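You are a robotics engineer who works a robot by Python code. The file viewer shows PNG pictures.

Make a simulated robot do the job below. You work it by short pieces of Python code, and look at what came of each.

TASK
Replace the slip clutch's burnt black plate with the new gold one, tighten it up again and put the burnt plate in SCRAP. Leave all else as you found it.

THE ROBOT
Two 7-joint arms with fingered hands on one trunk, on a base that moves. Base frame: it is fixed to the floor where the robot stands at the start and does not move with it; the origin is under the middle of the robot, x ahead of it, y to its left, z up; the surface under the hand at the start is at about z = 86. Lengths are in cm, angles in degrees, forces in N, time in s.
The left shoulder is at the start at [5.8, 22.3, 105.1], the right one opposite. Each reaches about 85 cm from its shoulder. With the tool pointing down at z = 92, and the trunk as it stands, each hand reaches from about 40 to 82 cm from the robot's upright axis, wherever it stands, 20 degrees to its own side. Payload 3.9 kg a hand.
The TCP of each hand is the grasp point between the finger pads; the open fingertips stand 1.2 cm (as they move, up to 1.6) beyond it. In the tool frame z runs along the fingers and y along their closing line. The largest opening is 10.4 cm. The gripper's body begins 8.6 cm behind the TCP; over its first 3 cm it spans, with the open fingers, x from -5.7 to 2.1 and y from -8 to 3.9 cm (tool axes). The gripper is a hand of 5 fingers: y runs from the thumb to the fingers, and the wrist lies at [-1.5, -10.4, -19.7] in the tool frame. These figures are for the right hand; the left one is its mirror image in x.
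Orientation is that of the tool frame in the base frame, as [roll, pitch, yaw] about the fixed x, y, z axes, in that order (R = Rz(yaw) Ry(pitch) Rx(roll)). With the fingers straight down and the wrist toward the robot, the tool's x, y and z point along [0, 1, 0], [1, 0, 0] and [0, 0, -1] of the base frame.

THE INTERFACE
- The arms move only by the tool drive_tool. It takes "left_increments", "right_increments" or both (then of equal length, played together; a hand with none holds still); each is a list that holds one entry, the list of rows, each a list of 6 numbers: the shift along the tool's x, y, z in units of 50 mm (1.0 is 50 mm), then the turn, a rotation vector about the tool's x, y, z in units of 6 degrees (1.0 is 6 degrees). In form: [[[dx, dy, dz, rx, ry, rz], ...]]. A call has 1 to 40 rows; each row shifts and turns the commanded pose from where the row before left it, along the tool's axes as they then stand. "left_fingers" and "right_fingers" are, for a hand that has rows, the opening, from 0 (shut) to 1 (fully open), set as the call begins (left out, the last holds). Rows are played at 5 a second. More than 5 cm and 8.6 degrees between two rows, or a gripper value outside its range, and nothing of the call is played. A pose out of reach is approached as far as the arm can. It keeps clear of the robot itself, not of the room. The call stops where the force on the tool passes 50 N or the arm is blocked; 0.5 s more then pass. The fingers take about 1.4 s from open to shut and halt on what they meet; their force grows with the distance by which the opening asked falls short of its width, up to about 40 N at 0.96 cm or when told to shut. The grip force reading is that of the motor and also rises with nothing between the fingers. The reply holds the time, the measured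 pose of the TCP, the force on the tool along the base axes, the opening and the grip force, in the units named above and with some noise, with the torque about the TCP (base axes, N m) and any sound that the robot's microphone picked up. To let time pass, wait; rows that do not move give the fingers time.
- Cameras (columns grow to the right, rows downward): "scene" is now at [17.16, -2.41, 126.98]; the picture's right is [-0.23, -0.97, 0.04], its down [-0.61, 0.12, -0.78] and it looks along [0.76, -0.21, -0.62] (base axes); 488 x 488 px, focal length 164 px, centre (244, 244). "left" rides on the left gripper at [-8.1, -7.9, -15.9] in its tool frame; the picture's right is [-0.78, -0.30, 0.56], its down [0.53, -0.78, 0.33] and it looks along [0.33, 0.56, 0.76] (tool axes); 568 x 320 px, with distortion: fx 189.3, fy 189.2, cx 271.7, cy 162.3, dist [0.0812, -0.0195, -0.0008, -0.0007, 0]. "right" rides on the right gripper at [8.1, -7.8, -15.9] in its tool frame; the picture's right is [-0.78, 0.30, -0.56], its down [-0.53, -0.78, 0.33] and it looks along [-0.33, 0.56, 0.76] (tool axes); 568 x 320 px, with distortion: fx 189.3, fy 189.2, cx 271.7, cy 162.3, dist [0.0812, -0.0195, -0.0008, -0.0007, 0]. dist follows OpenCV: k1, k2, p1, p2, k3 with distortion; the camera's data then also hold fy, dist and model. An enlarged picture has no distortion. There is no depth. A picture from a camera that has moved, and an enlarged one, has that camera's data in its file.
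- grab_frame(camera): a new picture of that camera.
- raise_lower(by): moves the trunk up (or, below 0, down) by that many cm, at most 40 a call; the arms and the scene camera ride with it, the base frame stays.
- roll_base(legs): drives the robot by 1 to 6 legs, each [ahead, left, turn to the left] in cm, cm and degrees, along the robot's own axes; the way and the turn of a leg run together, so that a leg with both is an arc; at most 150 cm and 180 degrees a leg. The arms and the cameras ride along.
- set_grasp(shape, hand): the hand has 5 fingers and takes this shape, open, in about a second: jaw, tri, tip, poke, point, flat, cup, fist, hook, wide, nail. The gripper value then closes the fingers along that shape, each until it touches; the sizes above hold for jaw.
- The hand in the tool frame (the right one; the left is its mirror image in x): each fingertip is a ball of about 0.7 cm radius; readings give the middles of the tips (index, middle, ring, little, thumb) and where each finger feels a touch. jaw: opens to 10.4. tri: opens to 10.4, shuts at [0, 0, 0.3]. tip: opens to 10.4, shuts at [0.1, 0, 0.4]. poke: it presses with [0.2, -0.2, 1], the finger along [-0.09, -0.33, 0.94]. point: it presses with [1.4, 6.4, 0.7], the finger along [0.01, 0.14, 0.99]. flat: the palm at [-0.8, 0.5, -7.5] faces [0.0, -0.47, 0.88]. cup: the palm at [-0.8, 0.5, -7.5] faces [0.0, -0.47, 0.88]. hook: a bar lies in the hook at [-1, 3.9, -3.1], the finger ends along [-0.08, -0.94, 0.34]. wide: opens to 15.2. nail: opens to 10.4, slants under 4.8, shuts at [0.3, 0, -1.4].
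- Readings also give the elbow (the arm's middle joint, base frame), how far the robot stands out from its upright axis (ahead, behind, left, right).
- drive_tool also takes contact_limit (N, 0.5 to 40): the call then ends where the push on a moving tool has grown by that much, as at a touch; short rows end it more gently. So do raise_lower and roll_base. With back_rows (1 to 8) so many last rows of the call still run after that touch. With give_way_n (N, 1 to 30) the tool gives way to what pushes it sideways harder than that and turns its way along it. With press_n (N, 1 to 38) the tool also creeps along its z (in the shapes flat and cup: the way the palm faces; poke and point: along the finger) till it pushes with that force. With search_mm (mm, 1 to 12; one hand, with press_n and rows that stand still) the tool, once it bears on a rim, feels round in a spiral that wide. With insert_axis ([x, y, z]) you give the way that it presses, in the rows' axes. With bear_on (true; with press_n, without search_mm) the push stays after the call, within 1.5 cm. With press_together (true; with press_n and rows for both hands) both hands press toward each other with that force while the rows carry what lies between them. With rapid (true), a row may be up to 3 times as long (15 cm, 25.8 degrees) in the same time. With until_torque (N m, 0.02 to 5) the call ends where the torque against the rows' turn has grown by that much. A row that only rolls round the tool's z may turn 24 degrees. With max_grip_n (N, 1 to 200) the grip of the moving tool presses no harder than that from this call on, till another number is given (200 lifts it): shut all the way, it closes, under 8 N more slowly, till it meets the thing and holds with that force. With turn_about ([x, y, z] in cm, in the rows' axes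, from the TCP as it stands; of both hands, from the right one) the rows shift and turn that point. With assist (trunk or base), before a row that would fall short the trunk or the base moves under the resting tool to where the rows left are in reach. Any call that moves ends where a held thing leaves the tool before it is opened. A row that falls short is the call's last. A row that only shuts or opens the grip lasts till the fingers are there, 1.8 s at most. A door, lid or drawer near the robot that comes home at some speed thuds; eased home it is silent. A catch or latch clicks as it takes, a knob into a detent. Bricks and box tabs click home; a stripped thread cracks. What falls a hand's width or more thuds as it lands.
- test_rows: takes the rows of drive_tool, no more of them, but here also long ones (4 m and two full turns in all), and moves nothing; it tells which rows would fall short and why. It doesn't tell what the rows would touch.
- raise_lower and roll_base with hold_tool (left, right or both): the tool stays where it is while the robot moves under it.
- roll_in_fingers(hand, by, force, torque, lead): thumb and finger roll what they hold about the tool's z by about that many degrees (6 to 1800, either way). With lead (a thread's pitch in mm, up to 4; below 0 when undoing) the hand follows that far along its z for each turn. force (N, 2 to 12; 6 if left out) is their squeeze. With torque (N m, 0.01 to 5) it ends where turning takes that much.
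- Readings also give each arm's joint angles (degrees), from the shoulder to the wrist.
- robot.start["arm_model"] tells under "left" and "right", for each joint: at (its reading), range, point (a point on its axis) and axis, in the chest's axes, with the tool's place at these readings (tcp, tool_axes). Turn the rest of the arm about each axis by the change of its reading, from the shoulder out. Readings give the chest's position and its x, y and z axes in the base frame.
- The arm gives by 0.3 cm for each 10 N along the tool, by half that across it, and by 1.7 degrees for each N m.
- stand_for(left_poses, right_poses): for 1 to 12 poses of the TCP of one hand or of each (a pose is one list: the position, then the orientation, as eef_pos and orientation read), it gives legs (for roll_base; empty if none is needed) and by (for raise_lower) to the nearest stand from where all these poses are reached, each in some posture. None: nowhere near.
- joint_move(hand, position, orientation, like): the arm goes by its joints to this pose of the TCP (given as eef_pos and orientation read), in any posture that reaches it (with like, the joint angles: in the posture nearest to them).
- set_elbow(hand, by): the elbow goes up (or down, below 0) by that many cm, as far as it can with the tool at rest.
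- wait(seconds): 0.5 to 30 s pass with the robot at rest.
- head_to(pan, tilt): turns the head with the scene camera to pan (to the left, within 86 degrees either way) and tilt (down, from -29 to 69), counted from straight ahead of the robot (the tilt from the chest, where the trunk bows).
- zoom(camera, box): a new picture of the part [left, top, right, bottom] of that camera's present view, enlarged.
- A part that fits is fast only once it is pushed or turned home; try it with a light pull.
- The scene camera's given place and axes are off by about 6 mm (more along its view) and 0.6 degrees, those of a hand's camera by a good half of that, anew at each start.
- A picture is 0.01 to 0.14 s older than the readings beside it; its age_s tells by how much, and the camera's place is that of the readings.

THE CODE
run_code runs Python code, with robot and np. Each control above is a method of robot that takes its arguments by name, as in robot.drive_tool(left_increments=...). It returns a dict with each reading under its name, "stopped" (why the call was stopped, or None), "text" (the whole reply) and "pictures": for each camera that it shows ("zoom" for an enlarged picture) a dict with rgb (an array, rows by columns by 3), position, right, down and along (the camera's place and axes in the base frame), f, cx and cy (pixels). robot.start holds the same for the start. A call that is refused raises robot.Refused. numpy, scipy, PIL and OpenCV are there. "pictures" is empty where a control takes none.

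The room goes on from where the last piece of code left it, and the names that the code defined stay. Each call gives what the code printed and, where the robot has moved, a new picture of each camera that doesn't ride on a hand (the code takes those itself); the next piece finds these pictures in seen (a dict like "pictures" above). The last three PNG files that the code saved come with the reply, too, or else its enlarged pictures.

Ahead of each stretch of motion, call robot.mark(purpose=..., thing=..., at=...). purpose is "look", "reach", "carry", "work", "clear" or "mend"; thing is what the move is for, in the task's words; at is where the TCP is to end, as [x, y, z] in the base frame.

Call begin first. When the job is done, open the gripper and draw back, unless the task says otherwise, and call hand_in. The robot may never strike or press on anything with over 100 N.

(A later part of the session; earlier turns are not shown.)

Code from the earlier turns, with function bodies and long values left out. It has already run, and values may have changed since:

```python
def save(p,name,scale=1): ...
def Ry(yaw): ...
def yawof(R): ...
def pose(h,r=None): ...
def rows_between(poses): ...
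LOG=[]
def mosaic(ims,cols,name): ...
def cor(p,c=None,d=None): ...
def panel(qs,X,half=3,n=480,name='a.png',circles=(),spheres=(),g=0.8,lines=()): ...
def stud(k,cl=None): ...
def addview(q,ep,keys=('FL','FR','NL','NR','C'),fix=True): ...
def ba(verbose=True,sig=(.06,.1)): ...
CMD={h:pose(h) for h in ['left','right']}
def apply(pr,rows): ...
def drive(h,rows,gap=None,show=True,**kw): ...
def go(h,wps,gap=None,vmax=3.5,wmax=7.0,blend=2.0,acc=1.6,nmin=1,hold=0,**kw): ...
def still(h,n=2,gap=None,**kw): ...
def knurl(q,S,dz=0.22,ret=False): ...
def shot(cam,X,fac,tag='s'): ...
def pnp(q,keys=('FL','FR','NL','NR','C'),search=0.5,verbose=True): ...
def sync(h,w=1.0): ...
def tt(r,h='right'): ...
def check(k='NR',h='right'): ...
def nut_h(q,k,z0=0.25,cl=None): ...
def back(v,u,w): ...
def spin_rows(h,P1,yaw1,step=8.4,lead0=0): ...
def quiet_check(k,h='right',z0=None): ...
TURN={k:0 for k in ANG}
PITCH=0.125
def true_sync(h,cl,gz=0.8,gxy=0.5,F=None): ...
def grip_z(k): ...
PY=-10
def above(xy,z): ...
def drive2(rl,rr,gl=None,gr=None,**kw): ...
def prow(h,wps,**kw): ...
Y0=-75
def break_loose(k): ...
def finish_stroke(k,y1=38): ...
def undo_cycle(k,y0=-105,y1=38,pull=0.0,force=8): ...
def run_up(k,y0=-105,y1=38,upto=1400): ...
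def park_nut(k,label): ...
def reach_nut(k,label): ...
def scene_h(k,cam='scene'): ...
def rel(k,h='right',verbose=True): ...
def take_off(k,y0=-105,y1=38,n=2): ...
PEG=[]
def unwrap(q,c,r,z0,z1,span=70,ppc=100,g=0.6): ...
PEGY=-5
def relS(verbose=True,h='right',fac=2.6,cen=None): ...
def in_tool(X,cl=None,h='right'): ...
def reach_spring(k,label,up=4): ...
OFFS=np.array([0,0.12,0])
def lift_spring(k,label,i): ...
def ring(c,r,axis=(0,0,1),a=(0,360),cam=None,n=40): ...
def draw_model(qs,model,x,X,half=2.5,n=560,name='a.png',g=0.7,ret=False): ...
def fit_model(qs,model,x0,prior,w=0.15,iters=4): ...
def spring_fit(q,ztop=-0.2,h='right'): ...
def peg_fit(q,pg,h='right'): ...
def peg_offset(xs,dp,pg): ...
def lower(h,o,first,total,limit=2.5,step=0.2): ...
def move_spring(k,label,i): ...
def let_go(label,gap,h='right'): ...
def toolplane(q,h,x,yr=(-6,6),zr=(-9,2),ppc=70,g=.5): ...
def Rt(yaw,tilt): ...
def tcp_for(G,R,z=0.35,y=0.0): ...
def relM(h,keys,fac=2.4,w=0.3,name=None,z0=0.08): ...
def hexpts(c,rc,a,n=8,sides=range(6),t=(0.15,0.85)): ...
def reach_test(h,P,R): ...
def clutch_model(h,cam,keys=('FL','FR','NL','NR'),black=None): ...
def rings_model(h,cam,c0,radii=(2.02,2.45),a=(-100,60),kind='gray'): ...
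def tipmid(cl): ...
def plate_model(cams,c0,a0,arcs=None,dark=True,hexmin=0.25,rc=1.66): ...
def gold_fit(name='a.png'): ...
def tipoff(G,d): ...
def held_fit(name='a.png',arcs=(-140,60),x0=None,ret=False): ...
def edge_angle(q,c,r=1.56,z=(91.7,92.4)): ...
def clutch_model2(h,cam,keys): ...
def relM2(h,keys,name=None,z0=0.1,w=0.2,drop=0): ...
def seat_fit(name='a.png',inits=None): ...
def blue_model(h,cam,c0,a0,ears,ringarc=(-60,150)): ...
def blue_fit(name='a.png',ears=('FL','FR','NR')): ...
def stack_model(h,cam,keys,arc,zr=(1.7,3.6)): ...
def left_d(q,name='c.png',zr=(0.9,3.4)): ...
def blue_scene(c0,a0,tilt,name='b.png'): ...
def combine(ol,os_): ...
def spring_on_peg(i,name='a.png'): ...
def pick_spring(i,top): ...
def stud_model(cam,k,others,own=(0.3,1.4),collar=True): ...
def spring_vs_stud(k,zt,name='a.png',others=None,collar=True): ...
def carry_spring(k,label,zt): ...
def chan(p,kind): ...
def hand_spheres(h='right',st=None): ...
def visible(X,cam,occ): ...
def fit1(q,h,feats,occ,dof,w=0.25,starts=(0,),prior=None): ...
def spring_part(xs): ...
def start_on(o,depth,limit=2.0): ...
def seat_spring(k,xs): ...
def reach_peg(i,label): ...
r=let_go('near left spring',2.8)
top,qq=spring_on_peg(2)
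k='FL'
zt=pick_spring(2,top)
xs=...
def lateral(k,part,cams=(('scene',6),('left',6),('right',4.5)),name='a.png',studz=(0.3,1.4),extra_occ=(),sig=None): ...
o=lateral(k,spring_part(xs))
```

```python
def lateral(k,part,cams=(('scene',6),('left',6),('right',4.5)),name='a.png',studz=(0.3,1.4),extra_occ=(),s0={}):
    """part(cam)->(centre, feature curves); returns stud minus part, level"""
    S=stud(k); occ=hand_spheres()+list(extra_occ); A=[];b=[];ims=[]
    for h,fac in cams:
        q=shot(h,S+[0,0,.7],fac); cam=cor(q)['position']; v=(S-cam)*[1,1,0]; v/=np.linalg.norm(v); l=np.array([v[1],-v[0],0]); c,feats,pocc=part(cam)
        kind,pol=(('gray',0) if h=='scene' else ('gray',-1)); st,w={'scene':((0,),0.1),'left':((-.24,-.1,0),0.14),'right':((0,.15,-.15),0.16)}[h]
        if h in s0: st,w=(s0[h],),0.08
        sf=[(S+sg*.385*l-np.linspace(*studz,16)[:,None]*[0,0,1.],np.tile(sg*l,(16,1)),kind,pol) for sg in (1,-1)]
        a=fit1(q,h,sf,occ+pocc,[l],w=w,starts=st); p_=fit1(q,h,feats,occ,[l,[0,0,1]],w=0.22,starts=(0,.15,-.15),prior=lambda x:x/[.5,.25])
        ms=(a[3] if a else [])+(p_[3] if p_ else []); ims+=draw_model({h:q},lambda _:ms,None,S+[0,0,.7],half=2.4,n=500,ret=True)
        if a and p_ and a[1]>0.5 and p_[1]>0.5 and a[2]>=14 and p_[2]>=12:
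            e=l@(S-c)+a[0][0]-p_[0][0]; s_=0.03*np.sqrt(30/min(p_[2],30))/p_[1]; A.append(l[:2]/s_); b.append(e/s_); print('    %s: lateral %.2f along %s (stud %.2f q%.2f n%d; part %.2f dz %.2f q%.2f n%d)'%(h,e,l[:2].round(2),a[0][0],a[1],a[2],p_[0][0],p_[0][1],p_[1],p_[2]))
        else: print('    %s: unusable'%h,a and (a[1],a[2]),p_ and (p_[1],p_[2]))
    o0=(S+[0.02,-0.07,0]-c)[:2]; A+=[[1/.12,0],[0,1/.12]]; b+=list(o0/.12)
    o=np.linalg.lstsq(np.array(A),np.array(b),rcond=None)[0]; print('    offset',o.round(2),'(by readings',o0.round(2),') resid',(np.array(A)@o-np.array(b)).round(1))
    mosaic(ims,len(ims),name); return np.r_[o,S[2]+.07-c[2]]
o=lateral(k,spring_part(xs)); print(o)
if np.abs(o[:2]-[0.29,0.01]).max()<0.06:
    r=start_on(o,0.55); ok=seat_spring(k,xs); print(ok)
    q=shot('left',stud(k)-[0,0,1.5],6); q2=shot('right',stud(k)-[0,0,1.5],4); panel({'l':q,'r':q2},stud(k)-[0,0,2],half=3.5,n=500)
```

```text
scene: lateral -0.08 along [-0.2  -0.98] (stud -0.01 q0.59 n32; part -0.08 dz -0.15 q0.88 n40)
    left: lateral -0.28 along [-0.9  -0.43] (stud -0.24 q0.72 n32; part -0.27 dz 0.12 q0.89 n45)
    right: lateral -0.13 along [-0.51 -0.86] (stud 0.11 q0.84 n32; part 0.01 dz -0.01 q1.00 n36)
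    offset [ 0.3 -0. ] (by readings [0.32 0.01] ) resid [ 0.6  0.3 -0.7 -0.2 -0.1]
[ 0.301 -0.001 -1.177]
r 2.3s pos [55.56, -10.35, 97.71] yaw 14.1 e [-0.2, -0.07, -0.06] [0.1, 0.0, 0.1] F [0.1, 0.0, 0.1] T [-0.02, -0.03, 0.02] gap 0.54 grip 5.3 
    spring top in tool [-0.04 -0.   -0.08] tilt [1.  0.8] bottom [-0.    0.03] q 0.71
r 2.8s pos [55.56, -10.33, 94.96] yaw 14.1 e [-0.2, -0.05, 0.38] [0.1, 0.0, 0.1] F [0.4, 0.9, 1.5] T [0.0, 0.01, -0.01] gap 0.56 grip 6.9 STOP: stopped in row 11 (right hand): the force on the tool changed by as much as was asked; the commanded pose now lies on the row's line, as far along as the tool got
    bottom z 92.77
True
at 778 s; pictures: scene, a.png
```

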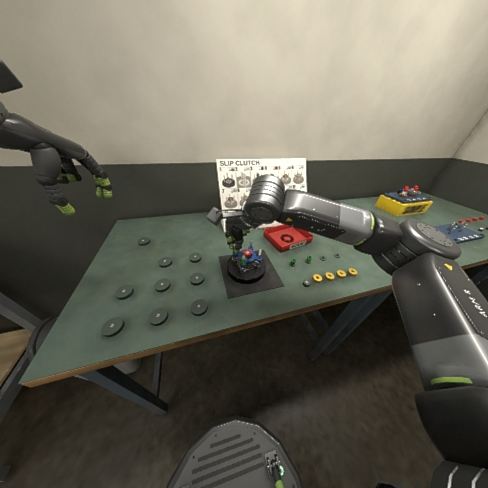

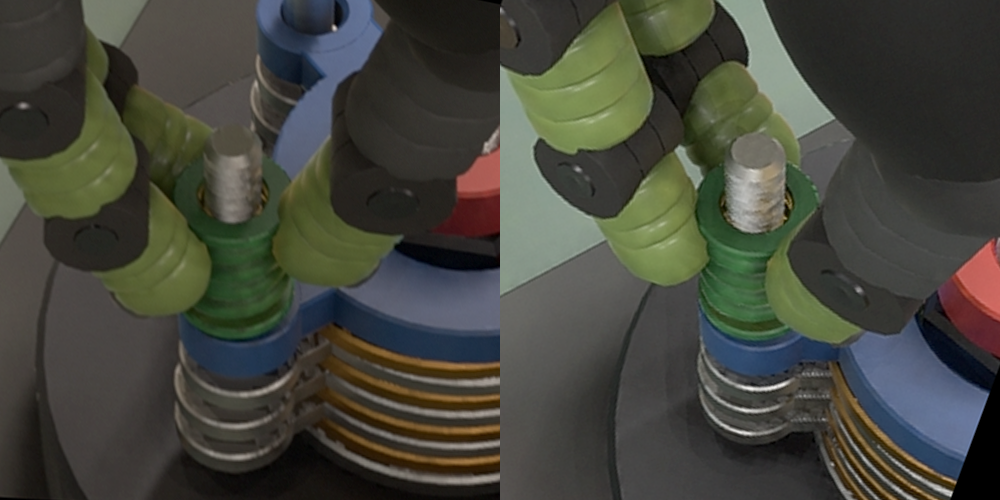

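```python
r=let_go('far left spring',2.8)
ok=reach_peg(1,'far right spring')
top,qq=spring_on_peg(1,'b.png')
k='FR'
if ok and qq>0.8:
    zt=pick_spring(1,top); print(zt)
    if zt is not None:
        ok=carry_spring(k,'far right spring',zt)
        P=pose('right')[0]; xs,ms=spring_fit(shot('right',P-[0,0,1.5],4.5),zt)
        o=lateral(k,spring_part(xs)); print(o)
```

```text
r 1.6s pos [55.56, -10.34, 94.92] yaw 14.1 e [0.0, -0.01, -0.04] [0.0, 0.0, 0.0] F [0.08, 0.08, 0.55] T [-0.02, -0.05, -0.03] gap 2.84 grip 0.0 
r 4.1s pos [52.84, -36.88, 90.7] yaw -4.7 e [0.11, 0.04, -0.1] [-0.1, 0.0, 0.3] F [0.0, -0.9, 0.3] T [-0.03, 0.0, 0.02] gap 2.84 grip 0.0 
    spring top [ 52.82 -36.99  88.59] in tool [-0.11 -0.01  2.11] q 0.96
r 1.6s pos [52.71, -36.9, 88.33] yaw -4.7 e [0.12, 0.12, -0.21] [-0.1, 0.0, 0.3] F [0.7, 0.2, 0.2] T [-0.01, 0.03, -0.02] gap 2.84 grip 0.1 
    spring top [ 52.72 -36.91  88.59] in tool [-0.01  0.02 -0.26] q 0.91
r 2.0s pos [52.53, -36.9, 88.5] yaw -4.7 e [0.01, 0.12, -0.04] [-0.1, -0.1, 0.3] F [1.72, 0.36, 0.18] T [0.02, -0.05, -0.03] gap 0.83 grip 8.1 
    tips [[0.89, 0.78, 0.41], [-0.8, 1.16, 0.39], [0.0, -1.19, 0.14]] touch [[0.57, 0.45, 0.39], [-0.69, 0.75, 0.39], [-0.12, -0.71, 0.17]]
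-0.26045587615165905
r 4.0s pos [56.66, -15.75, 99.23] yaw 14.1 e [-0.16, 0.03, -0.12] [0.0, -0.2, 0.1] F [-0.3, 0.6, 0.8] T [-0.03, 0.02, 0.02] gap 0.9 grip 8.4 
    tips [[0.89, 0.78, 0.41], [-0.82, 1.15, 0.45], [0.05, -1.3, 0.2]] touch [[0.45, 0.46, 0.39], [-0.7, 0.7, 0.38], [-0.19, -0.74, 0.2]]
    spring top in tool [-0.14 -0.01 -0.27] tilt [0.8 0.6] bottom [-0.11  0.01] q 0.80
    scene: lateral -0.11 along [-0.31 -0.95] (stud -0.04 q0.69 n32; part -0.11 dz -0.01 q0.81 n42)
    left: unusable (np.float64(0.4375), 32) (np.float64(1.0), 41)
    right: lateral -0.06 along [-0.51 -0.86] (stud 0.16 q0.84 n32; part 0.01 dz -0.01 q0.97 n29)
    offset [0.14 0.02] (by readings [0.25 0.04] ) resid [ 1.1 -1.1 -0.9 -0.1]
[ 0.139  0.023 -1.118]
at 791 s; pictures: scene, b.png, a.png
```

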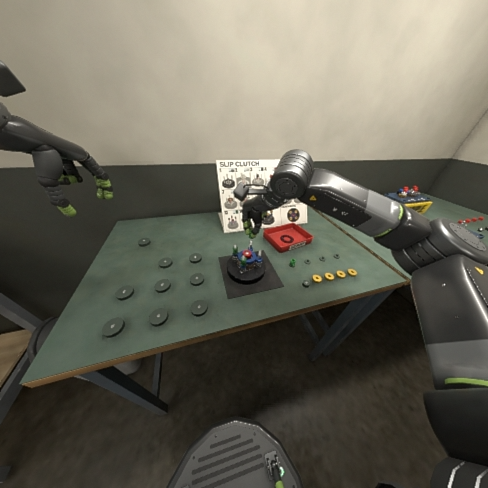

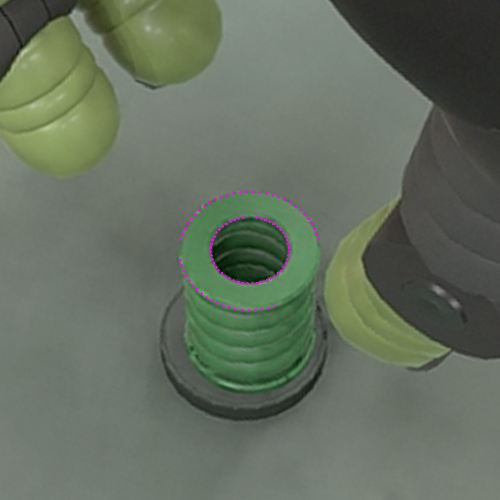

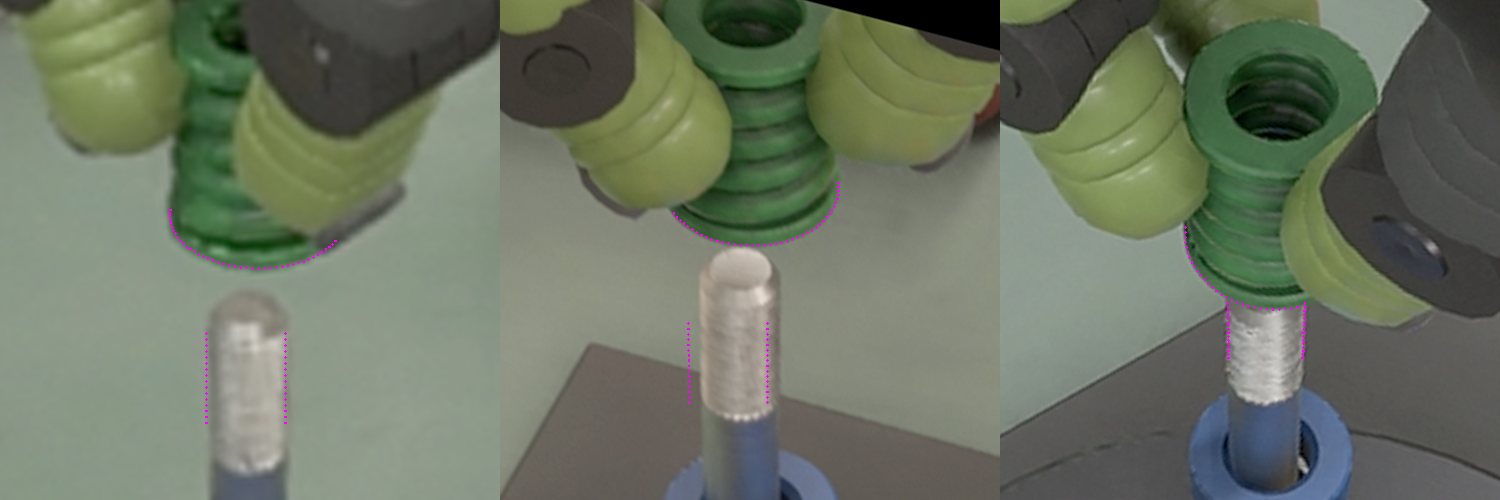

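```python
o=np.array([0.135,0.03,o[2]])
r=start_on(o,0.55); ok=seat_spring(k,xs); print(ok)
q=shot('left',stud(k)-[0,0,1.5],6); q2=shot('right',stud(k)-[0,0,1.5],4); panel({'l':q,'r':q2},stud(k)-[0,0,2],half=3.5,n=500)
```

```text
r 2.2s pos [56.95, -15.67, 97.59] yaw 14.1 e [-0.01, 0.08, -0.09] [0.0, -0.1, 0.1] F [-0.1, -1.2, -0.3] T [0.01, 0.0, -0.01] gap 0.91 grip 8.0 
    spring top in tool [-0.11  0.   -0.27] tilt [1.9 1.1] bottom [-0.04  0.04] q 0.82
r 2.8s pos [56.93, -15.81, 94.57] yaw 14.1 e [-0.03, -0.06, 0.15] [0.0, -0.1, 0.1] F [-0.2, 0.3, 1.1] T [-0.01, -0.02, 0.0] gap 0.96 grip 7.9 STOP: stopped in row 11 (right hand): the force on the tool changed by as much as was asked; the commanded pose now lies on the row's line, as far along as the tool got
    bottom z 92.57
True
at 796 s; pictures: scene, a.png
```

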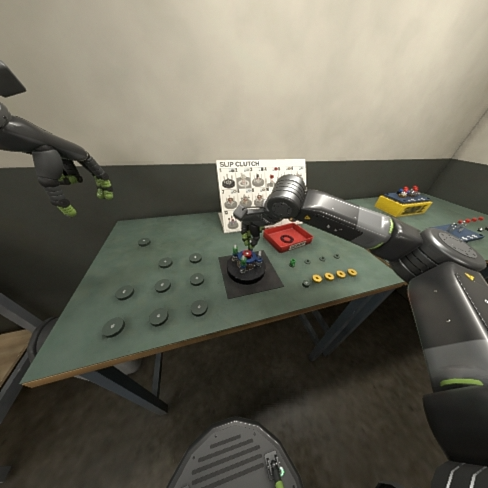

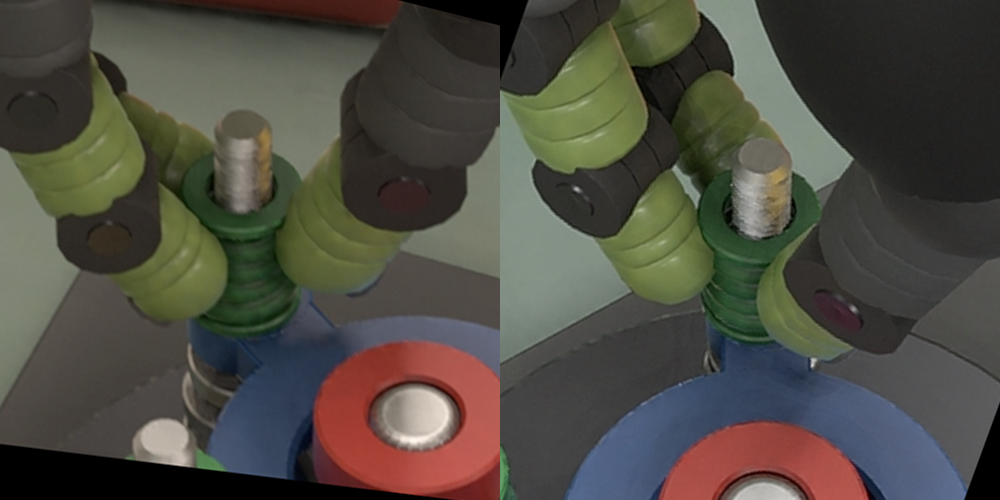

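```python
r=let_go('far right spring',2.8)
ok=reach_peg(0,'near right spring')
top,qq=spring_on_peg(0,'b.png')
k='NR'
if ok and qq>0.8:
    zt=pick_spring(0,top); print(zt)
    if zt is not None:
        ok=carry_spring(k,'near right spring',zt)
        P=pose('right')[0]; xs,ms=spring_fit(shot('right',P-[0,0,1.5],4.5),zt)
        o=lateral(k,spring_part(xs)); print(o)
```

```text
r 1.4s pos [56.93, -15.83, 94.55] yaw 14.1 e [0.0, -0.02, -0.02] [0.0, 0.0, 0.0] F [0.18, 0.21, 0.27] T [0.0, 0.01, -0.01] gap 2.93 grip 0.1 
r 3.0s pos [52.48, -30.39, 91.03] yaw -4.8 e [0.03, 0.05, 0.23] [-0.0, -0.1, 0.2] F [0.5, 0.1, -0.1] T [0.01, 0.01, -0.02] gap 2.96 grip 0.0 
    spring top [ 52.63 -30.64  88.59] in tool [-0.24  0.16  2.44] q 0.92
r 1.6s pos [52.48, -30.58, 88.31] yaw -4.8 e [0.0, 0.1, 0.1] [-0.1, -0.1, 0.2] F [0.5, 0.4, 0.0] T [0.01, -0.02, 0.02] gap 2.96 grip 0.0 
    spring top [ 52.48 -30.58  88.59] in tool [ 0.   -0.   -0.28] q 0.90
r 2.9s pos [52.5, -30.58, 88.27] yaw -4.8 e [0.11, 0.1, 0.06] [-0.1, -0.1, 0.2] F [0.4, 0.07, 0.19] T [-0.01, 0.02, 0.02] gap 0.98 grip 8.1 
    tips [[0.92, 0.9, 0.35], [-0.98, 1.09, 0.36], [0.02, -1.41, 0.19]] touch [[0.54, 0.65, 0.41], [-0.48, 0.7, 0.43], [-0.03, -0.71, 0.2]]
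-0.2813308692691324
r 2.9s pos [51.27, -16.84, 99.49] yaw 14.3 e [-0.05, 0.31, 0.16] [-0.3, -0.2, 0.3] F [-0.6, -0.5, -0.7] T [0.0, 0.01, 0.01] gap 0.98 grip 8.1 
    tips [[0.92, 0.97, 0.29], [-0.98, 1.09, 0.36], [0.05, -1.24, 0.23]] touch [[0.46, 0.59, 0.48], [-0.5, 0.76, 0.34], [-0.12, -0.66, 0.23]]
    spring top in tool [-0.05  0.04 -0.28] tilt [ 1.5 -0.3] bottom [0.01 0.03] q 0.78
    scene: lateral 0.26 along [-0.39 -0.92] (stud -0.01 q0.91 n32; part -0.06 dz -0.11 q0.95 n41)
    left: unusable (np.float64(0.4375), 32) (np.float64(0.9761904761904762), 42)
    right: lateral 0.25 along [-0.53 -0.85] (stud 0.08 q0.87 n31; part 0.01 dz -0.01 q0.97 n32)
    offset [ 0.12 -0.35] (by readings [ 0.15 -0.36] ) resid [ 0.5 -0.5 -0.3  0.1]
[ 0.117 -0.348 -1.39 ]
at 808 s; pictures: scene, b.png, a.png
```

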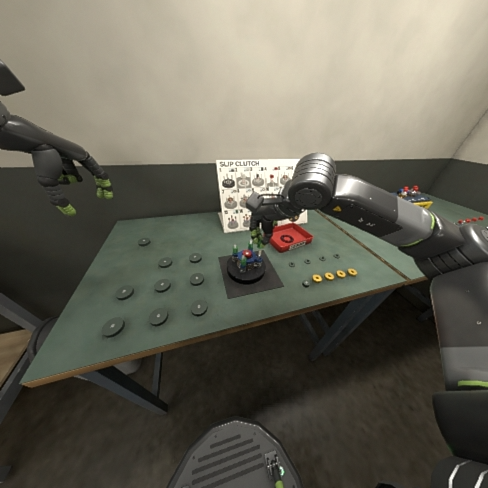

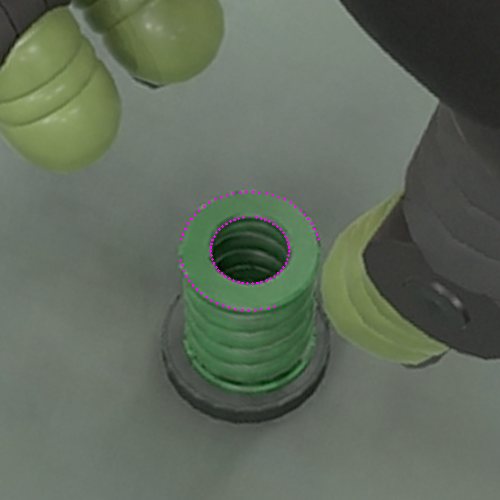

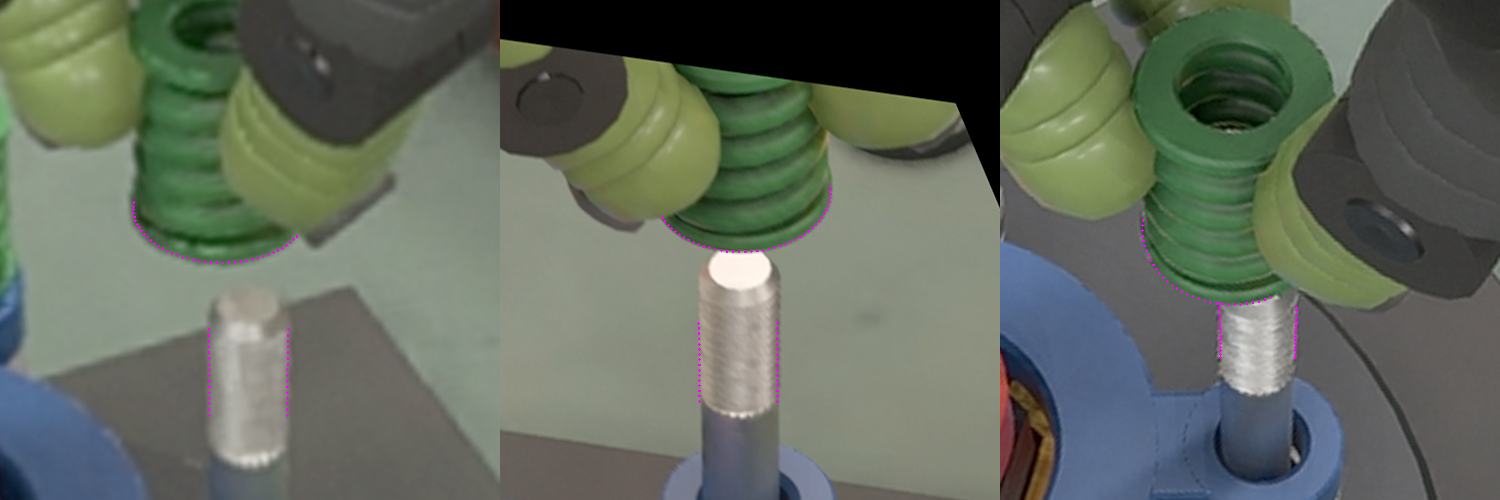

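```python
o=np.array([0.10,-0.34,o[2]])
r=start_on(o,0.55); ok=seat_spring(k,xs); print(ok)
q=shot('left',stud(k)-[0,0,1.5],6); q2=shot('right',stud(k)-[0,0,1.5],4); panel({'l':q,'r':q2},stud(k)-[0,0,2],half=3.5,n=500)
# parked nuts as the scene camera sees them
qs=shot('scene',[44.4,-42,87.3],6); save(qs,'b.png',2)
save(shot('scene',[74,-22,95],4),'c.png',2)
```

```text
r 2.7s pos [51.45, -17.23, 97.56] yaw 14.3 e [0.03, 0.26, 0.17] [-0.3, -0.1, 0.3] F [-0.2, 0.6, 0.8] T [0.03, -0.01, -0.04] gap 0.97 grip 8.2 
    spring top in tool [-0.02  0.08 -0.27] tilt [ 2.8 -0. ] bottom [0.09 0.08] q 0.88
r 2.7s pos [51.38, -17.38, 94.56] yaw 14.3 e [-0.04, 0.11, 0.4] [-0.3, -0.2, 0.3] F [1.3, 3.0, 0.7] T [0.05, 0.01, 0.0] gap 0.76 grip 7.9 STOP: stopped in row 11 (right hand): the force on the tool changed by as much as was asked; the commanded pose now lies on the row's line, as far along as the tool got
    bottom z 92.56
True
at 813 s; pictures: scene, a.png, b.png, c.png
```

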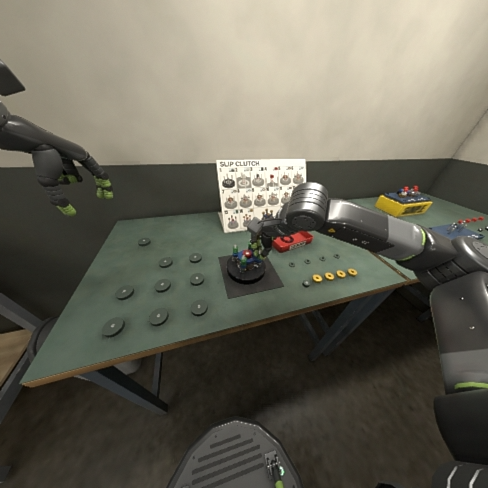

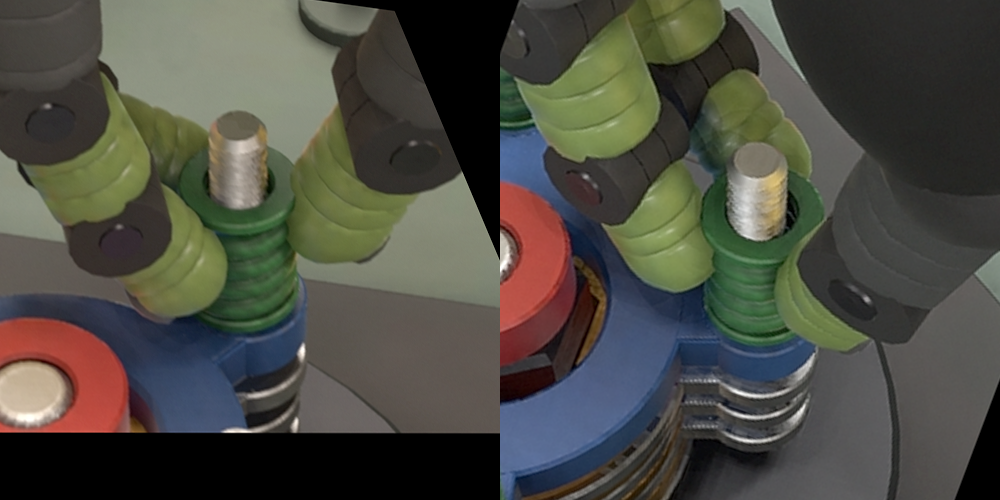

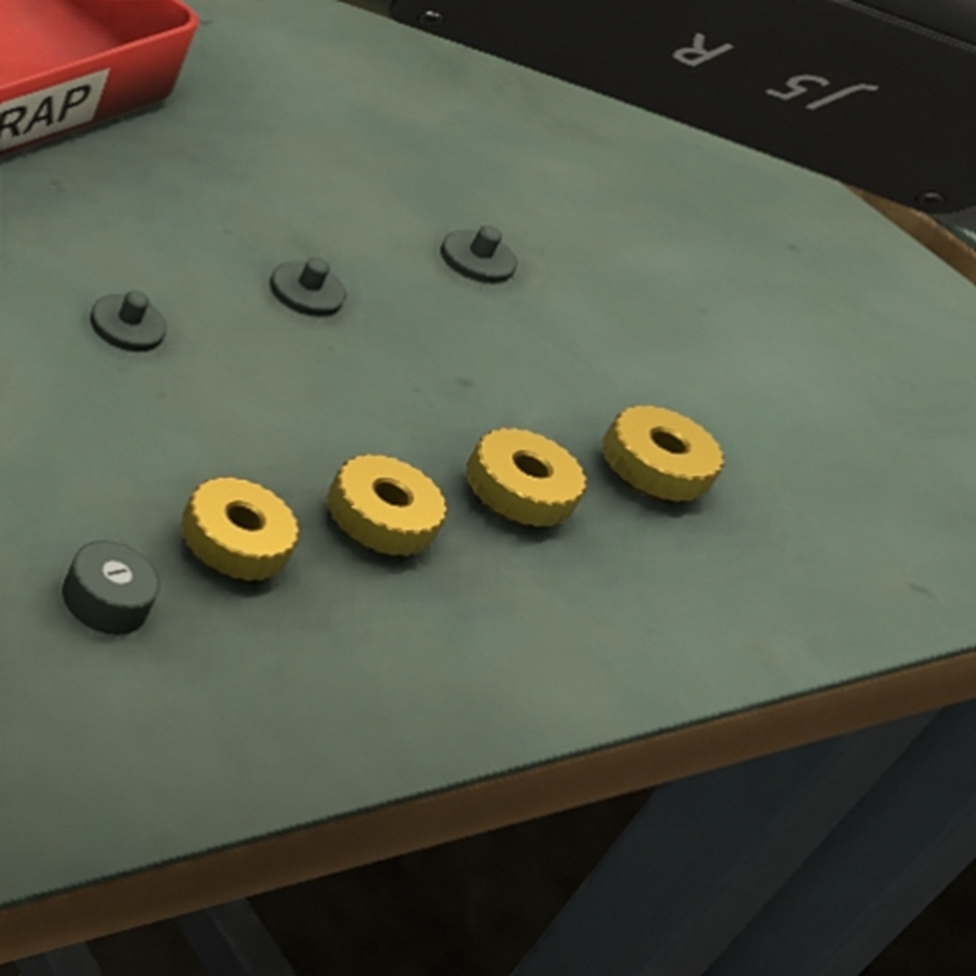

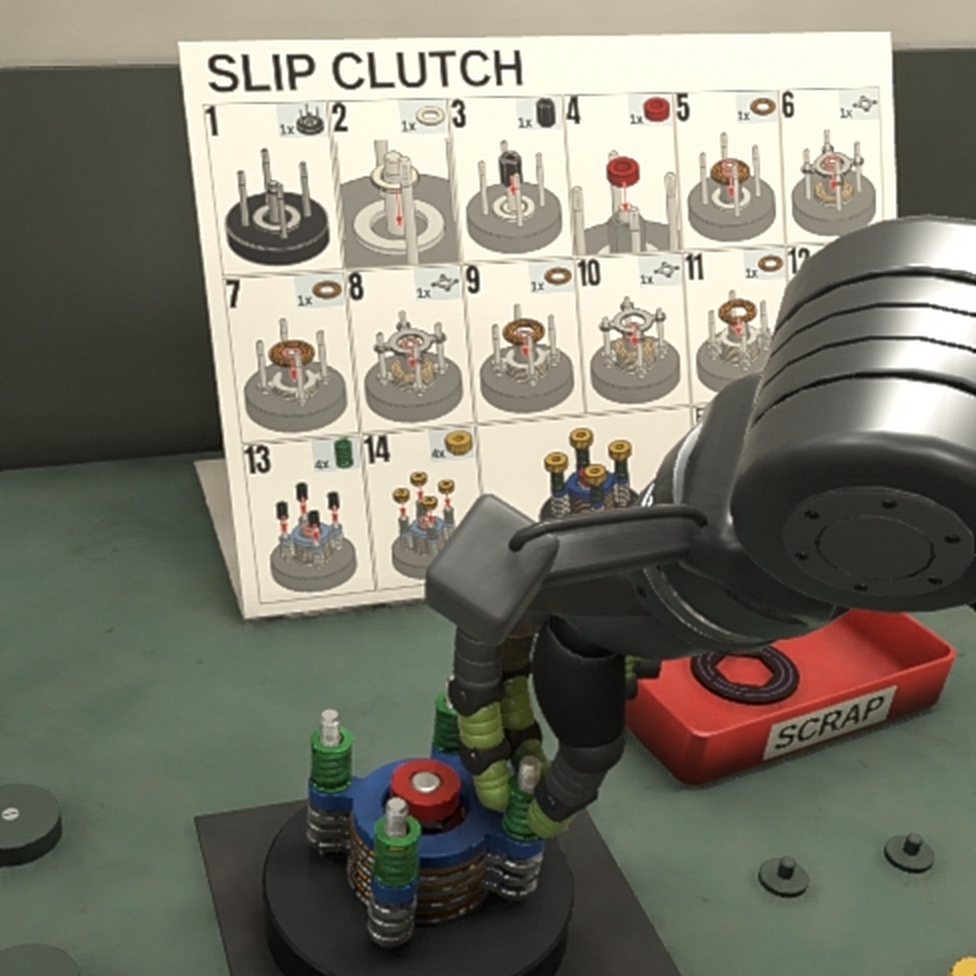

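```python
def nut_feats(top,ax,cam):
    return [ring(top,1.375,ax,(95,265),cam,60)+('gold',-1),ring(top,0.50,ax,(-175,175),cam,40)+('gray',1),ring(top-0.9*ax,1.375,ax,(-85,85),cam,60)+('gold',-1),ring(top,1.375,ax,(-80,80),cam,50)+('gray',-1)]
def vis_model(h,featfn,x0,cam,occ):
    runs=[]
    for j,(X,N,kind,pol) in enumerate(featfn(np.array(x0,float))):
        idx=np.where(visible(X,cam,occ))[0] if occ else np.arange(len(X))
        runs+=[(j,run) for run in np.split(idx,np.where(np.diff(idx)>1)[0]+1) if len(run)>=4]
    def model(x):
        F=featfn(np.array(x,float)); return [(h,F[j][0][run],F[j][1][run],F[j][2],F[j][3]) for j,run in runs]
    return model
def nut_on_table(k,h='right',fac=4,name='a.png',z=87.52):
    c0=above(NUT[k],z); q=shot(h,c0,fac); cam=cor(q)['position']; up=np.array([0,0,1.]); best=None
    for dx,dy in ((0,0),(.25,0),(-.25,0),(0,.25),(0,-.25)):
        model=vis_model(h,lambda x:nut_feats(c0+x,up,cam),[dx,dy,0],cam,hand_spheres())
        x,qq=fit_model({h:q},model,[dx,dy,0.0],lambda x:np.r_[x[2]/0.02],w=0.25)
        if best is None or qq>best[1]: best=(x,qq,model)
    x,qq,model=best; top=c0+x; P,R=pose('right'); print('    nut top',top.round(2),'in tool',(R.T@(top-P)).round(2),'q %.2f'%qq)
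    if name: draw_model({h:q},model,x,top,half=3,n=500,name=name)
    return top,qq
NUT={'NR':np.array([44.37,-35.1]),'FL':np.array([44.35,-39.8]),'NL':np.array([44.3,-44.3]),'FR':np.array([44.4,-48.85])}
for kk in NUT: nut_on_table(kk,'scene',6,'b.png')
print(PY,Y0,PITCH,TURN)
LAB={'NR':'near right','FL':'far left','NL':'near left','FR':'far right'}
def reach_parked(k):
    R=Ry(PY); xy=(above(NUT[k],0)-R@np.array([0,0.1,0]))[:2]; P,R_0=CMD['right']; y0=yawof(R_0)
    robot.mark(purpose='reach',thing=LAB[k]+' nut',at=[xy[0],xy[1],87.35])
    wps=[(above(P,100.0),R_0),(above(P[:2]*.35+xy*.65,99.0),Ry(PY+(y0-PY)*.3)),(above(xy,93.5),R),(above(xy,89.6),R)]
    r=go('right',wps,gap=3.9,blend=2.5,vmax=3.2,wmax=8,acc=0.9,hold=1); return not r['stopped']
```

```text
nut top [ 44.32 -35.06  87.52] in tool [-15.35 -11.22   7.1 ] q 0.70
    nut top [ 44.26 -39.58  87.52] in tool [-19.72 -12.39   7.12] q 0.67
    nut top [ 44.35 -44.12  87.52] in tool [-24.14 -13.43   7.14] q 0.67
    nut top [ 44.35 -48.67  87.52] in tool [-28.55 -14.56   7.16] q 0.65
-10 -75 0.125 {'FL': np.float64(1533.0), 'NL': np.float64(1676.0), 'NR': 1595, 'FR': np.float64(1533.0)}
at 813 s; pictures: b.png
```

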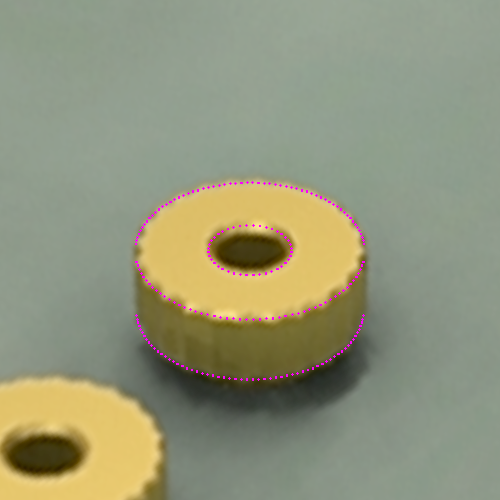

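```python
r=let_go('near right spring',2.8)
k='NR'
R=Ry(PY); xy=(above(NUT[k],0)-R@np.array([0,0.1,0]))[:2]; P,R_0=CMD['right']
robot.mark(purpose='reach',thing=LAB[k]+' nut',at=[xy[0],xy[1],87.35])
wps=[(above(P,99.5),R_0),(above(P[:2]*.35+xy*.65,98.5),Ry(-2)),(above(xy,93.5),R),(above(xy,89.6),R)]
r=go('right',wps,gap=3.9,blend=2.5,vmax=3.0,wmax=8,acc=0.8,hold=1)
top,qq=nut_on_table(k); tt(r)
```

```text
r 1.6s pos [51.41, -17.48, 94.6] yaw 14.3 e [0.03, -0.1, 0.04] [-0.0, 0.1, -0.0] F [0.27, 0.76, 0.51] T [0.02, 0.0, 0.02] gap 2.91 grip 0.1 
r 3.8s pos [44.3, -35.1, 89.81] yaw -10.0 e [0.03, -0.02, 0.21] [-0.1, 0.3, -0.0] F [0.7, 0.3, -0.4] T [0.02, 0.04, 0.0] gap 3.82 grip 0.1 
    nut top [ 44.42 -35.21  87.52] in tool [-0.08  0.14  2.29] q 0.40
    tips [[0.92, 2.74, 0.44], [-0.92, 2.6, 0.39], [0.03, -2.79, 0.34]] touch []
at 819 s; pictures: scene, a.png
```

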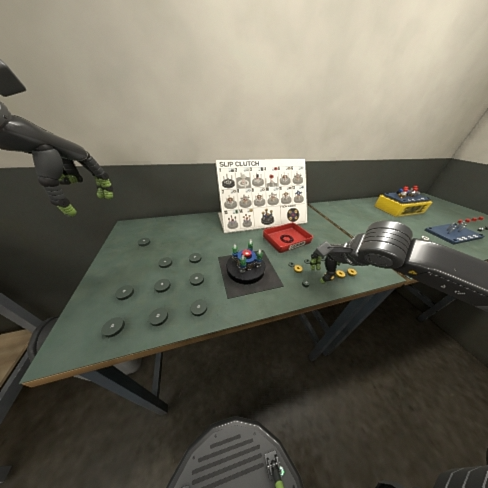

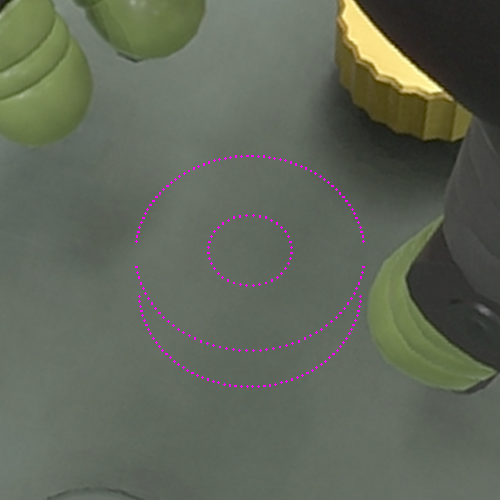

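```python
print(LOG[-2]['text']); print(LOG[-1]['text'])
qs=shot('scene',[48,-33,87.3],5); save(qs,'b.png',2)
g=robot.grab_frame('right'); save(g['pictures']['right'],'a.png',2)
save(shot('left',[48,-30,87.3],4),'c.png',2)
```

```text
clock: 814.8
left_eef_pos: [54.01, 20.1, 113.0]
left_orientation: [-179.8, -0.1, 69.8]
left_force: [0.5, 0.1, -1.0]
left_mean force: [0.05, 0.08, -0.2]
left_torque: [-0.01, 0.02, 0.0]
left_finger_gap: 6.88
left_grasp_force: 0.1
left_shape: tri
left_fingertips: [[-0.9, 4.0, 0.41], [0.86, 4.03, 0.38], [2.51, -0.71, -5.48], [3.53, -0.74, -6.11], [-0.03, -4.09, 0.34]]
left_joint angles: [123.6, 44.7, -73.6, 89.3, -89.4, 90.3, -152.8]
left_elbow: [27.66, 43.71, 115.98]
right_eef_pos: [51.41, -17.48, 94.6]
right_orientation: [-180.0, 0.3, 104.3]
right_force: [-0.4, 0.3, -1.0]
right_mean force: [0.27, 0.76, 0.51]
right_torque: [0.02, 0.0, 0.02]
right_finger_gap: 2.91
right_grasp_force: 0.1
right_shape: tri
right_fingertips: [[0.86, 2.14, 0.45], [-0.94, 2.15, 0.48], [-2.59, -0.67, -5.74], [-3.74, -0.93, -6.2], [0.01, -2.14, 0.23]]
right_joint angles: [102.7, 52.3, -76.4, 115.9, -109.4, 79.8, -130.2]
right_elbow: [27.28, -46.9, 107.28]
right joints allow a turn about the tool's z of: [330.0, -30.0]
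trunk travel left (down, up): [-17.8, 21.4]
robot x, y, heading: [-0.24, 0.15, 0.0]
stands out: [61.2, 42.3, 51.5, 54.0]
chest position: [2.02, -0.11, 105.96]
chest axes: [[0.9863, 0.0, -0.1648], [0.0, 1.0, 0.0], [0.1648, 0.0, 0.9863]]
head pan, tilt: [-13.7, 28.9]
clock: 818.6
left_eef_pos: [54.04, 20.06, 113.02]
left_orientation: [-179.8, -0.2, 69.8]
left_force: [-0.4, 0.7, -0.4]
left_torque: [0.0, -0.02, -0.02]
left_finger_gap: 6.88
left_grasp_force: 0.1
left_shape: tri
left_fingertips: [[-0.9, 4.0, 0.41], [0.86, 4.03, 0.38], [2.51, -0.71, -5.48], [3.53, -0.74, -6.11], [-0.03, -4.09, 0.34]]
left_joint angles: [123.6, 44.6, -73.6, 89.2, -89.4, 90.3, -152.9]
left_elbow: [27.82, 43.82, 115.71]
right_eef_pos: [44.3, -35.1, 89.81]
right_orientation: [-179.7, 0.2, 80.0]
right_force: [0.7, 0.3, -0.4]
right_torque: [0.02, 0.04, 0.0]
right_finger_gap: 3.82
right_grasp_force: 0.1
right_shape: tri
right_fingertips: [[0.92, 2.74, 0.44], [-0.92, 2.6, 0.39], [-2.44, -0.67, -5.6], [-3.74, -0.93, -6.2], [0.03, -2.79, 0.34]]
right_joint angles: [94.6, 83.7, -75.9, 128.7, -115.0, 76.6, -123.2]
right_elbow: [11.29, -54.59, 105.4]
right joints allow a turn about the tool's z of: [310.0, -30.0]
trunk travel left (down, up): [-17.8, 21.4]
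robot x, y, heading: [-0.24, 0.15, 0.0]
stands out: [61.2, 42.3, 51.4, 61.6]
chest position: [1.91, -0.08, 106.06]
chest axes: [[0.9865, 0.0001, -0.164], [0.0, 1.0, 0.0007], [0.164, -0.0007, 0.9865]]
head pan, tilt: [-13.7, 28.9]
Traceback (most recent call last):
  File "code113", line 4, in <module>
    g=robot.grab_frame('right'); save(g['pictures']['right'],'a.png',2)
TypeError: Robot.__getattr__.<locals>.call() takes 0 positional arguments but 1 was given
at 819 s; pictures: b.png
```

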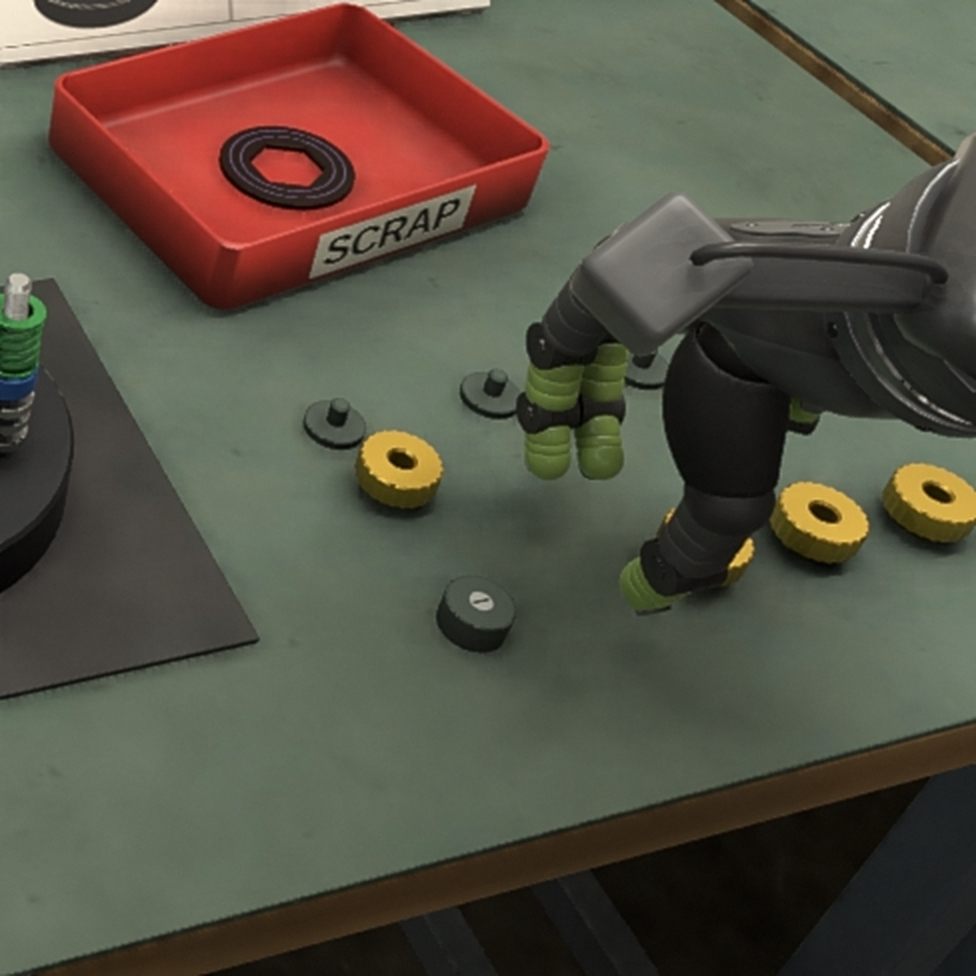

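```python
def unproj(p,uv,z):
    d=p['right']*(uv[0]-p['cx'])/p['f']+p['down']*(uv[1]-p['cy'])/p['f']+p['along']; return p['position']+d*(z-p['position'][2])/d[2]
X=unproj(cor(qs),(401/2,459/2),87.52); print(X)
NUT['NR']=X[:2].copy()
t1,_=nut_on_table('NR','scene',6,'b.png')
t2,_=nut_on_table('NR','right',5,'c.png')
for kk in ('NL','FR'): nut_on_table(kk,'scene',6,None)
g=robot.grab_frame(camera='right'); save(g['pictures']['right'],'a.png',2)
```

```text
[ 49.445 -31.119  87.52 ]
    nut top [ 49.39 -31.13  87.52] in tool [4.8  4.34 2.25] q 0.67
    nut top [ 49.5  -31.17  87.52] in tool [4.78 4.45 2.25] q 0.70
    nut top [ 44.36 -44.12  87.52] in tool [-8.86  1.64  2.31] q 0.59
    nut top [ 44.35 -48.67  87.52] in tool [-13.34   2.41   2.32] q 0.64
at 819 s; pictures: b.png, c.png, a.png
```

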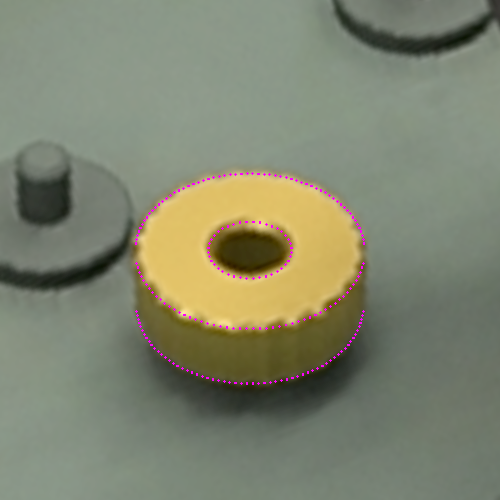

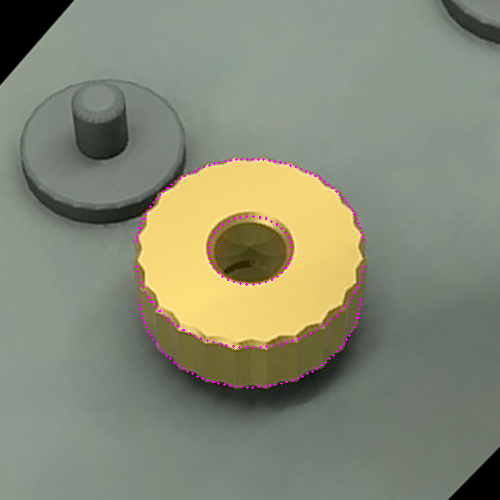

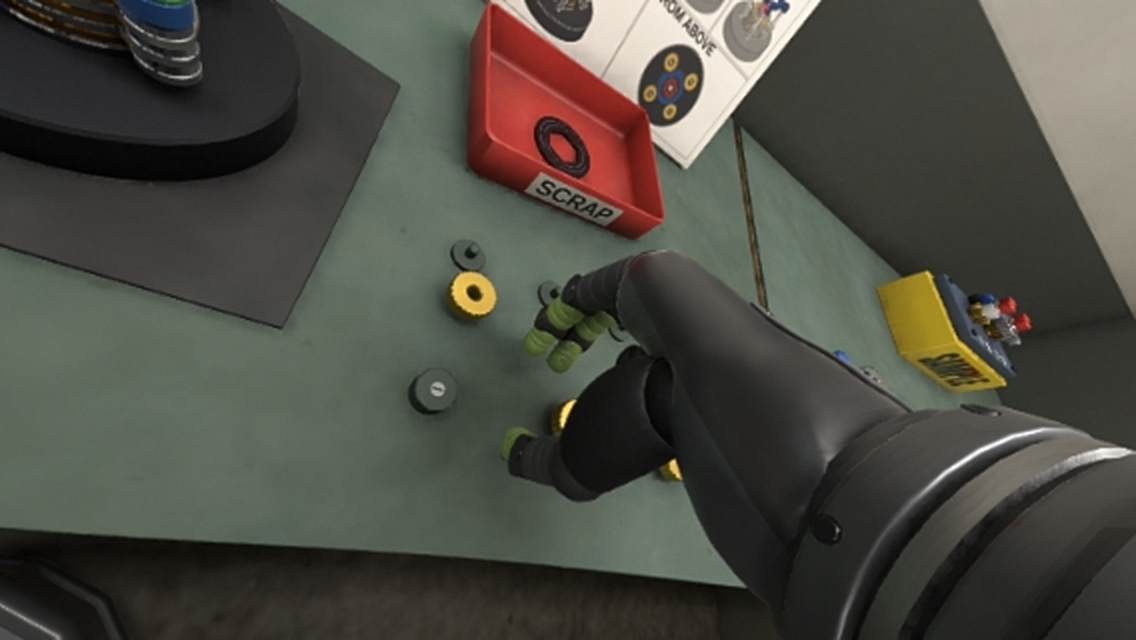

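```python
k='NR'; NUT[k]=np.array([49.5,-31.17]); R=Ry(-52); xy=(above(NUT[k],0)-R@np.array([0,0.05,0]))[:2]; P,R_0=CMD['right']
robot.mark(purpose='mend',thing='near right nut',at=[xy[0],xy[1],87.35])
r=go('right',[(above((P[:2]+xy)/2,90.8),Ry(-31)),(above(xy,89.6),R)],blend=3,vmax=1.6,wmax=7,acc=0.6,hold=1)
top,qq=nut_on_table(k); tt(r)
```

```text
r 2.3s pos [49.4, -30.93, 89.54] yaw -52.3 e [-0.07, 0.2, -0.06] [0.1, 0.2, -0.3] F [0.1, -0.2, 0.8] T [0.0, 0.0, 0.01] gap 3.82 grip 0.1 
    nut top [ 49.49 -31.04  87.51] in tool [0.01 0.15 2.03] q 0.69
    tips [[0.92, 2.74, 0.44], [-0.92, 2.6, 0.39], [0.03, -2.79, 0.34]] touch []
at 821 s; pictures: scene, a.png
```

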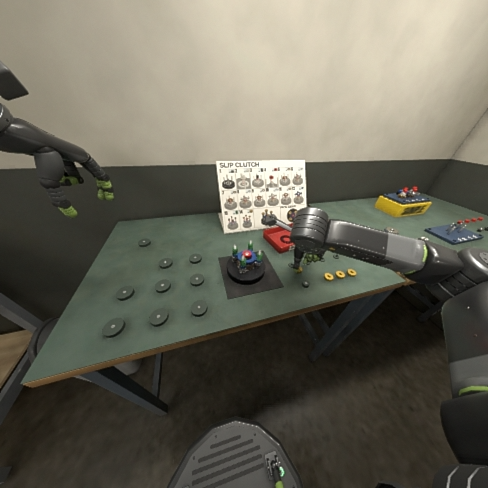

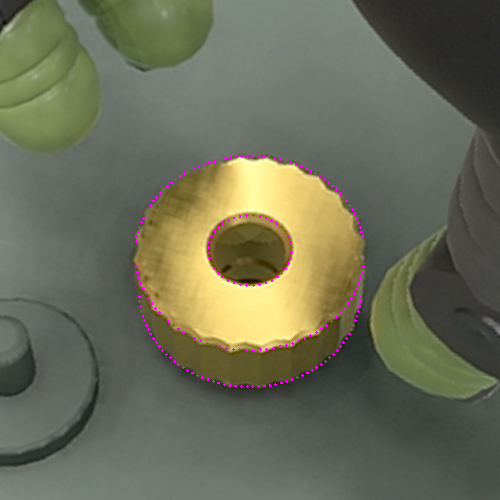

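```python
NOFF=np.array([0,0.05,-0.12])
def nut_fit(ztop=-0.12,h='right',name=None,fac=4):
    P,R=pose(h); q=shot(h,P-[0,0,.4],fac); cam=cor(q)['position']; best=None
    def F(x):
        ax=-R@np.array([x[3],x[4],1.]); ax/=np.linalg.norm(ax); return nut_feats(P+R@x[:3],ax,cam)
    for dx,dy in ((0,0),(.15,0),(-.15,0),(0,.15),(0,-.15)):
        x0=[dx,0.05+dy,ztop,0,0]; model=vis_model(h,F,x0,cam,hand_spheres())
        x,qq=fit_model({h:q},model,x0,lambda x:np.r_[(x[2]-ztop)/0.06,x[3:]/0.08,(x[:2]-[0,0.05])/0.1],w=0.2,iters=5)
        if best is None or qq>best[1]: best=(x,qq,model)
    x,qq,model=best; print('    nut top in tool',x[:3].round(2),'tilt',np.degrees(x[3:]).round(1),'q %.2f'%qq)
    if name: draw_model({h:q},model,x,P+R@x[:3],half=3,n=500,name=name)
    return x
def pick_nut(k,top):
    P,R=pose('right'); C,Rc=CMD['right']; dl=(top-R@NOFF)-P
    r=go('right',[(C+dl*[1,1,.5],Rc),(C+dl,Rc)],vmax=0.8,acc=.5,blend=.4,contact_limit=4)
    if r['stopped']: return None
    NUT[k]=top[:2].copy(); t2,qq=nut_on_table(k,name=None); P,R=pose('right')
    dl=(t2-R@NOFF)-P; C,Rc=CMD['right']
    if qq<0.5 or np.abs(dl).max()>0.5: print('check'); return None
    dl=np.clip(dl,-.2,.2)*0.7; zt=(R.T@(t2-P-dl))[2]
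    r=drive('right',rows_between([(C,Rc),(C+dl,Rc)])+[[0.]*6]*3,gap=0,max_grip_n=8); tt(r)
    if not r.get('right_touch') or r['right_finger_gap']<1.5: return None
    return zt
zt=pick_nut(k,top); print(zt)
if zt is not None: xn=nut_fit(zt,name='a.png')
```

```text
r 1.4s pos [49.5, -31.11, 87.71] yaw -52.2 e [-0.03, 0.1, 0.26] [0.1, 0.2, -0.2] F [-0.2, 0.9, -0.2] T [-0.03, -0.05, 0.02] gap 3.82 grip 0.1 
    nut top [ 49.55 -31.24  87.52] in tool [-0.04  0.13  0.19] q 0.80
r 1.2s pos [49.46, -31.26, 87.45] yaw -52.2 e [-0.08, 0.01, 0.14] [0.2, 0.3, -0.2] F [0.1, -0.2, 0.41] T [0.01, -0.02, -0.02] gap 2.32 grip 5.0 
    tips [[0.91, 1.71, 0.47], [-0.89, 1.77, 0.41], [-0.06, -1.99, 0.3]] touch [[0.65, 1.18, 0.43], [-0.57, 1.34, 0.38], [-0.11, -1.42, 0.32]]
0.04737187985531896
    nut top in tool [-0.06 -0.01  0.05] tilt [-0.1  0.1] q 0.79
at 824 s; pictures: scene, a.png
```

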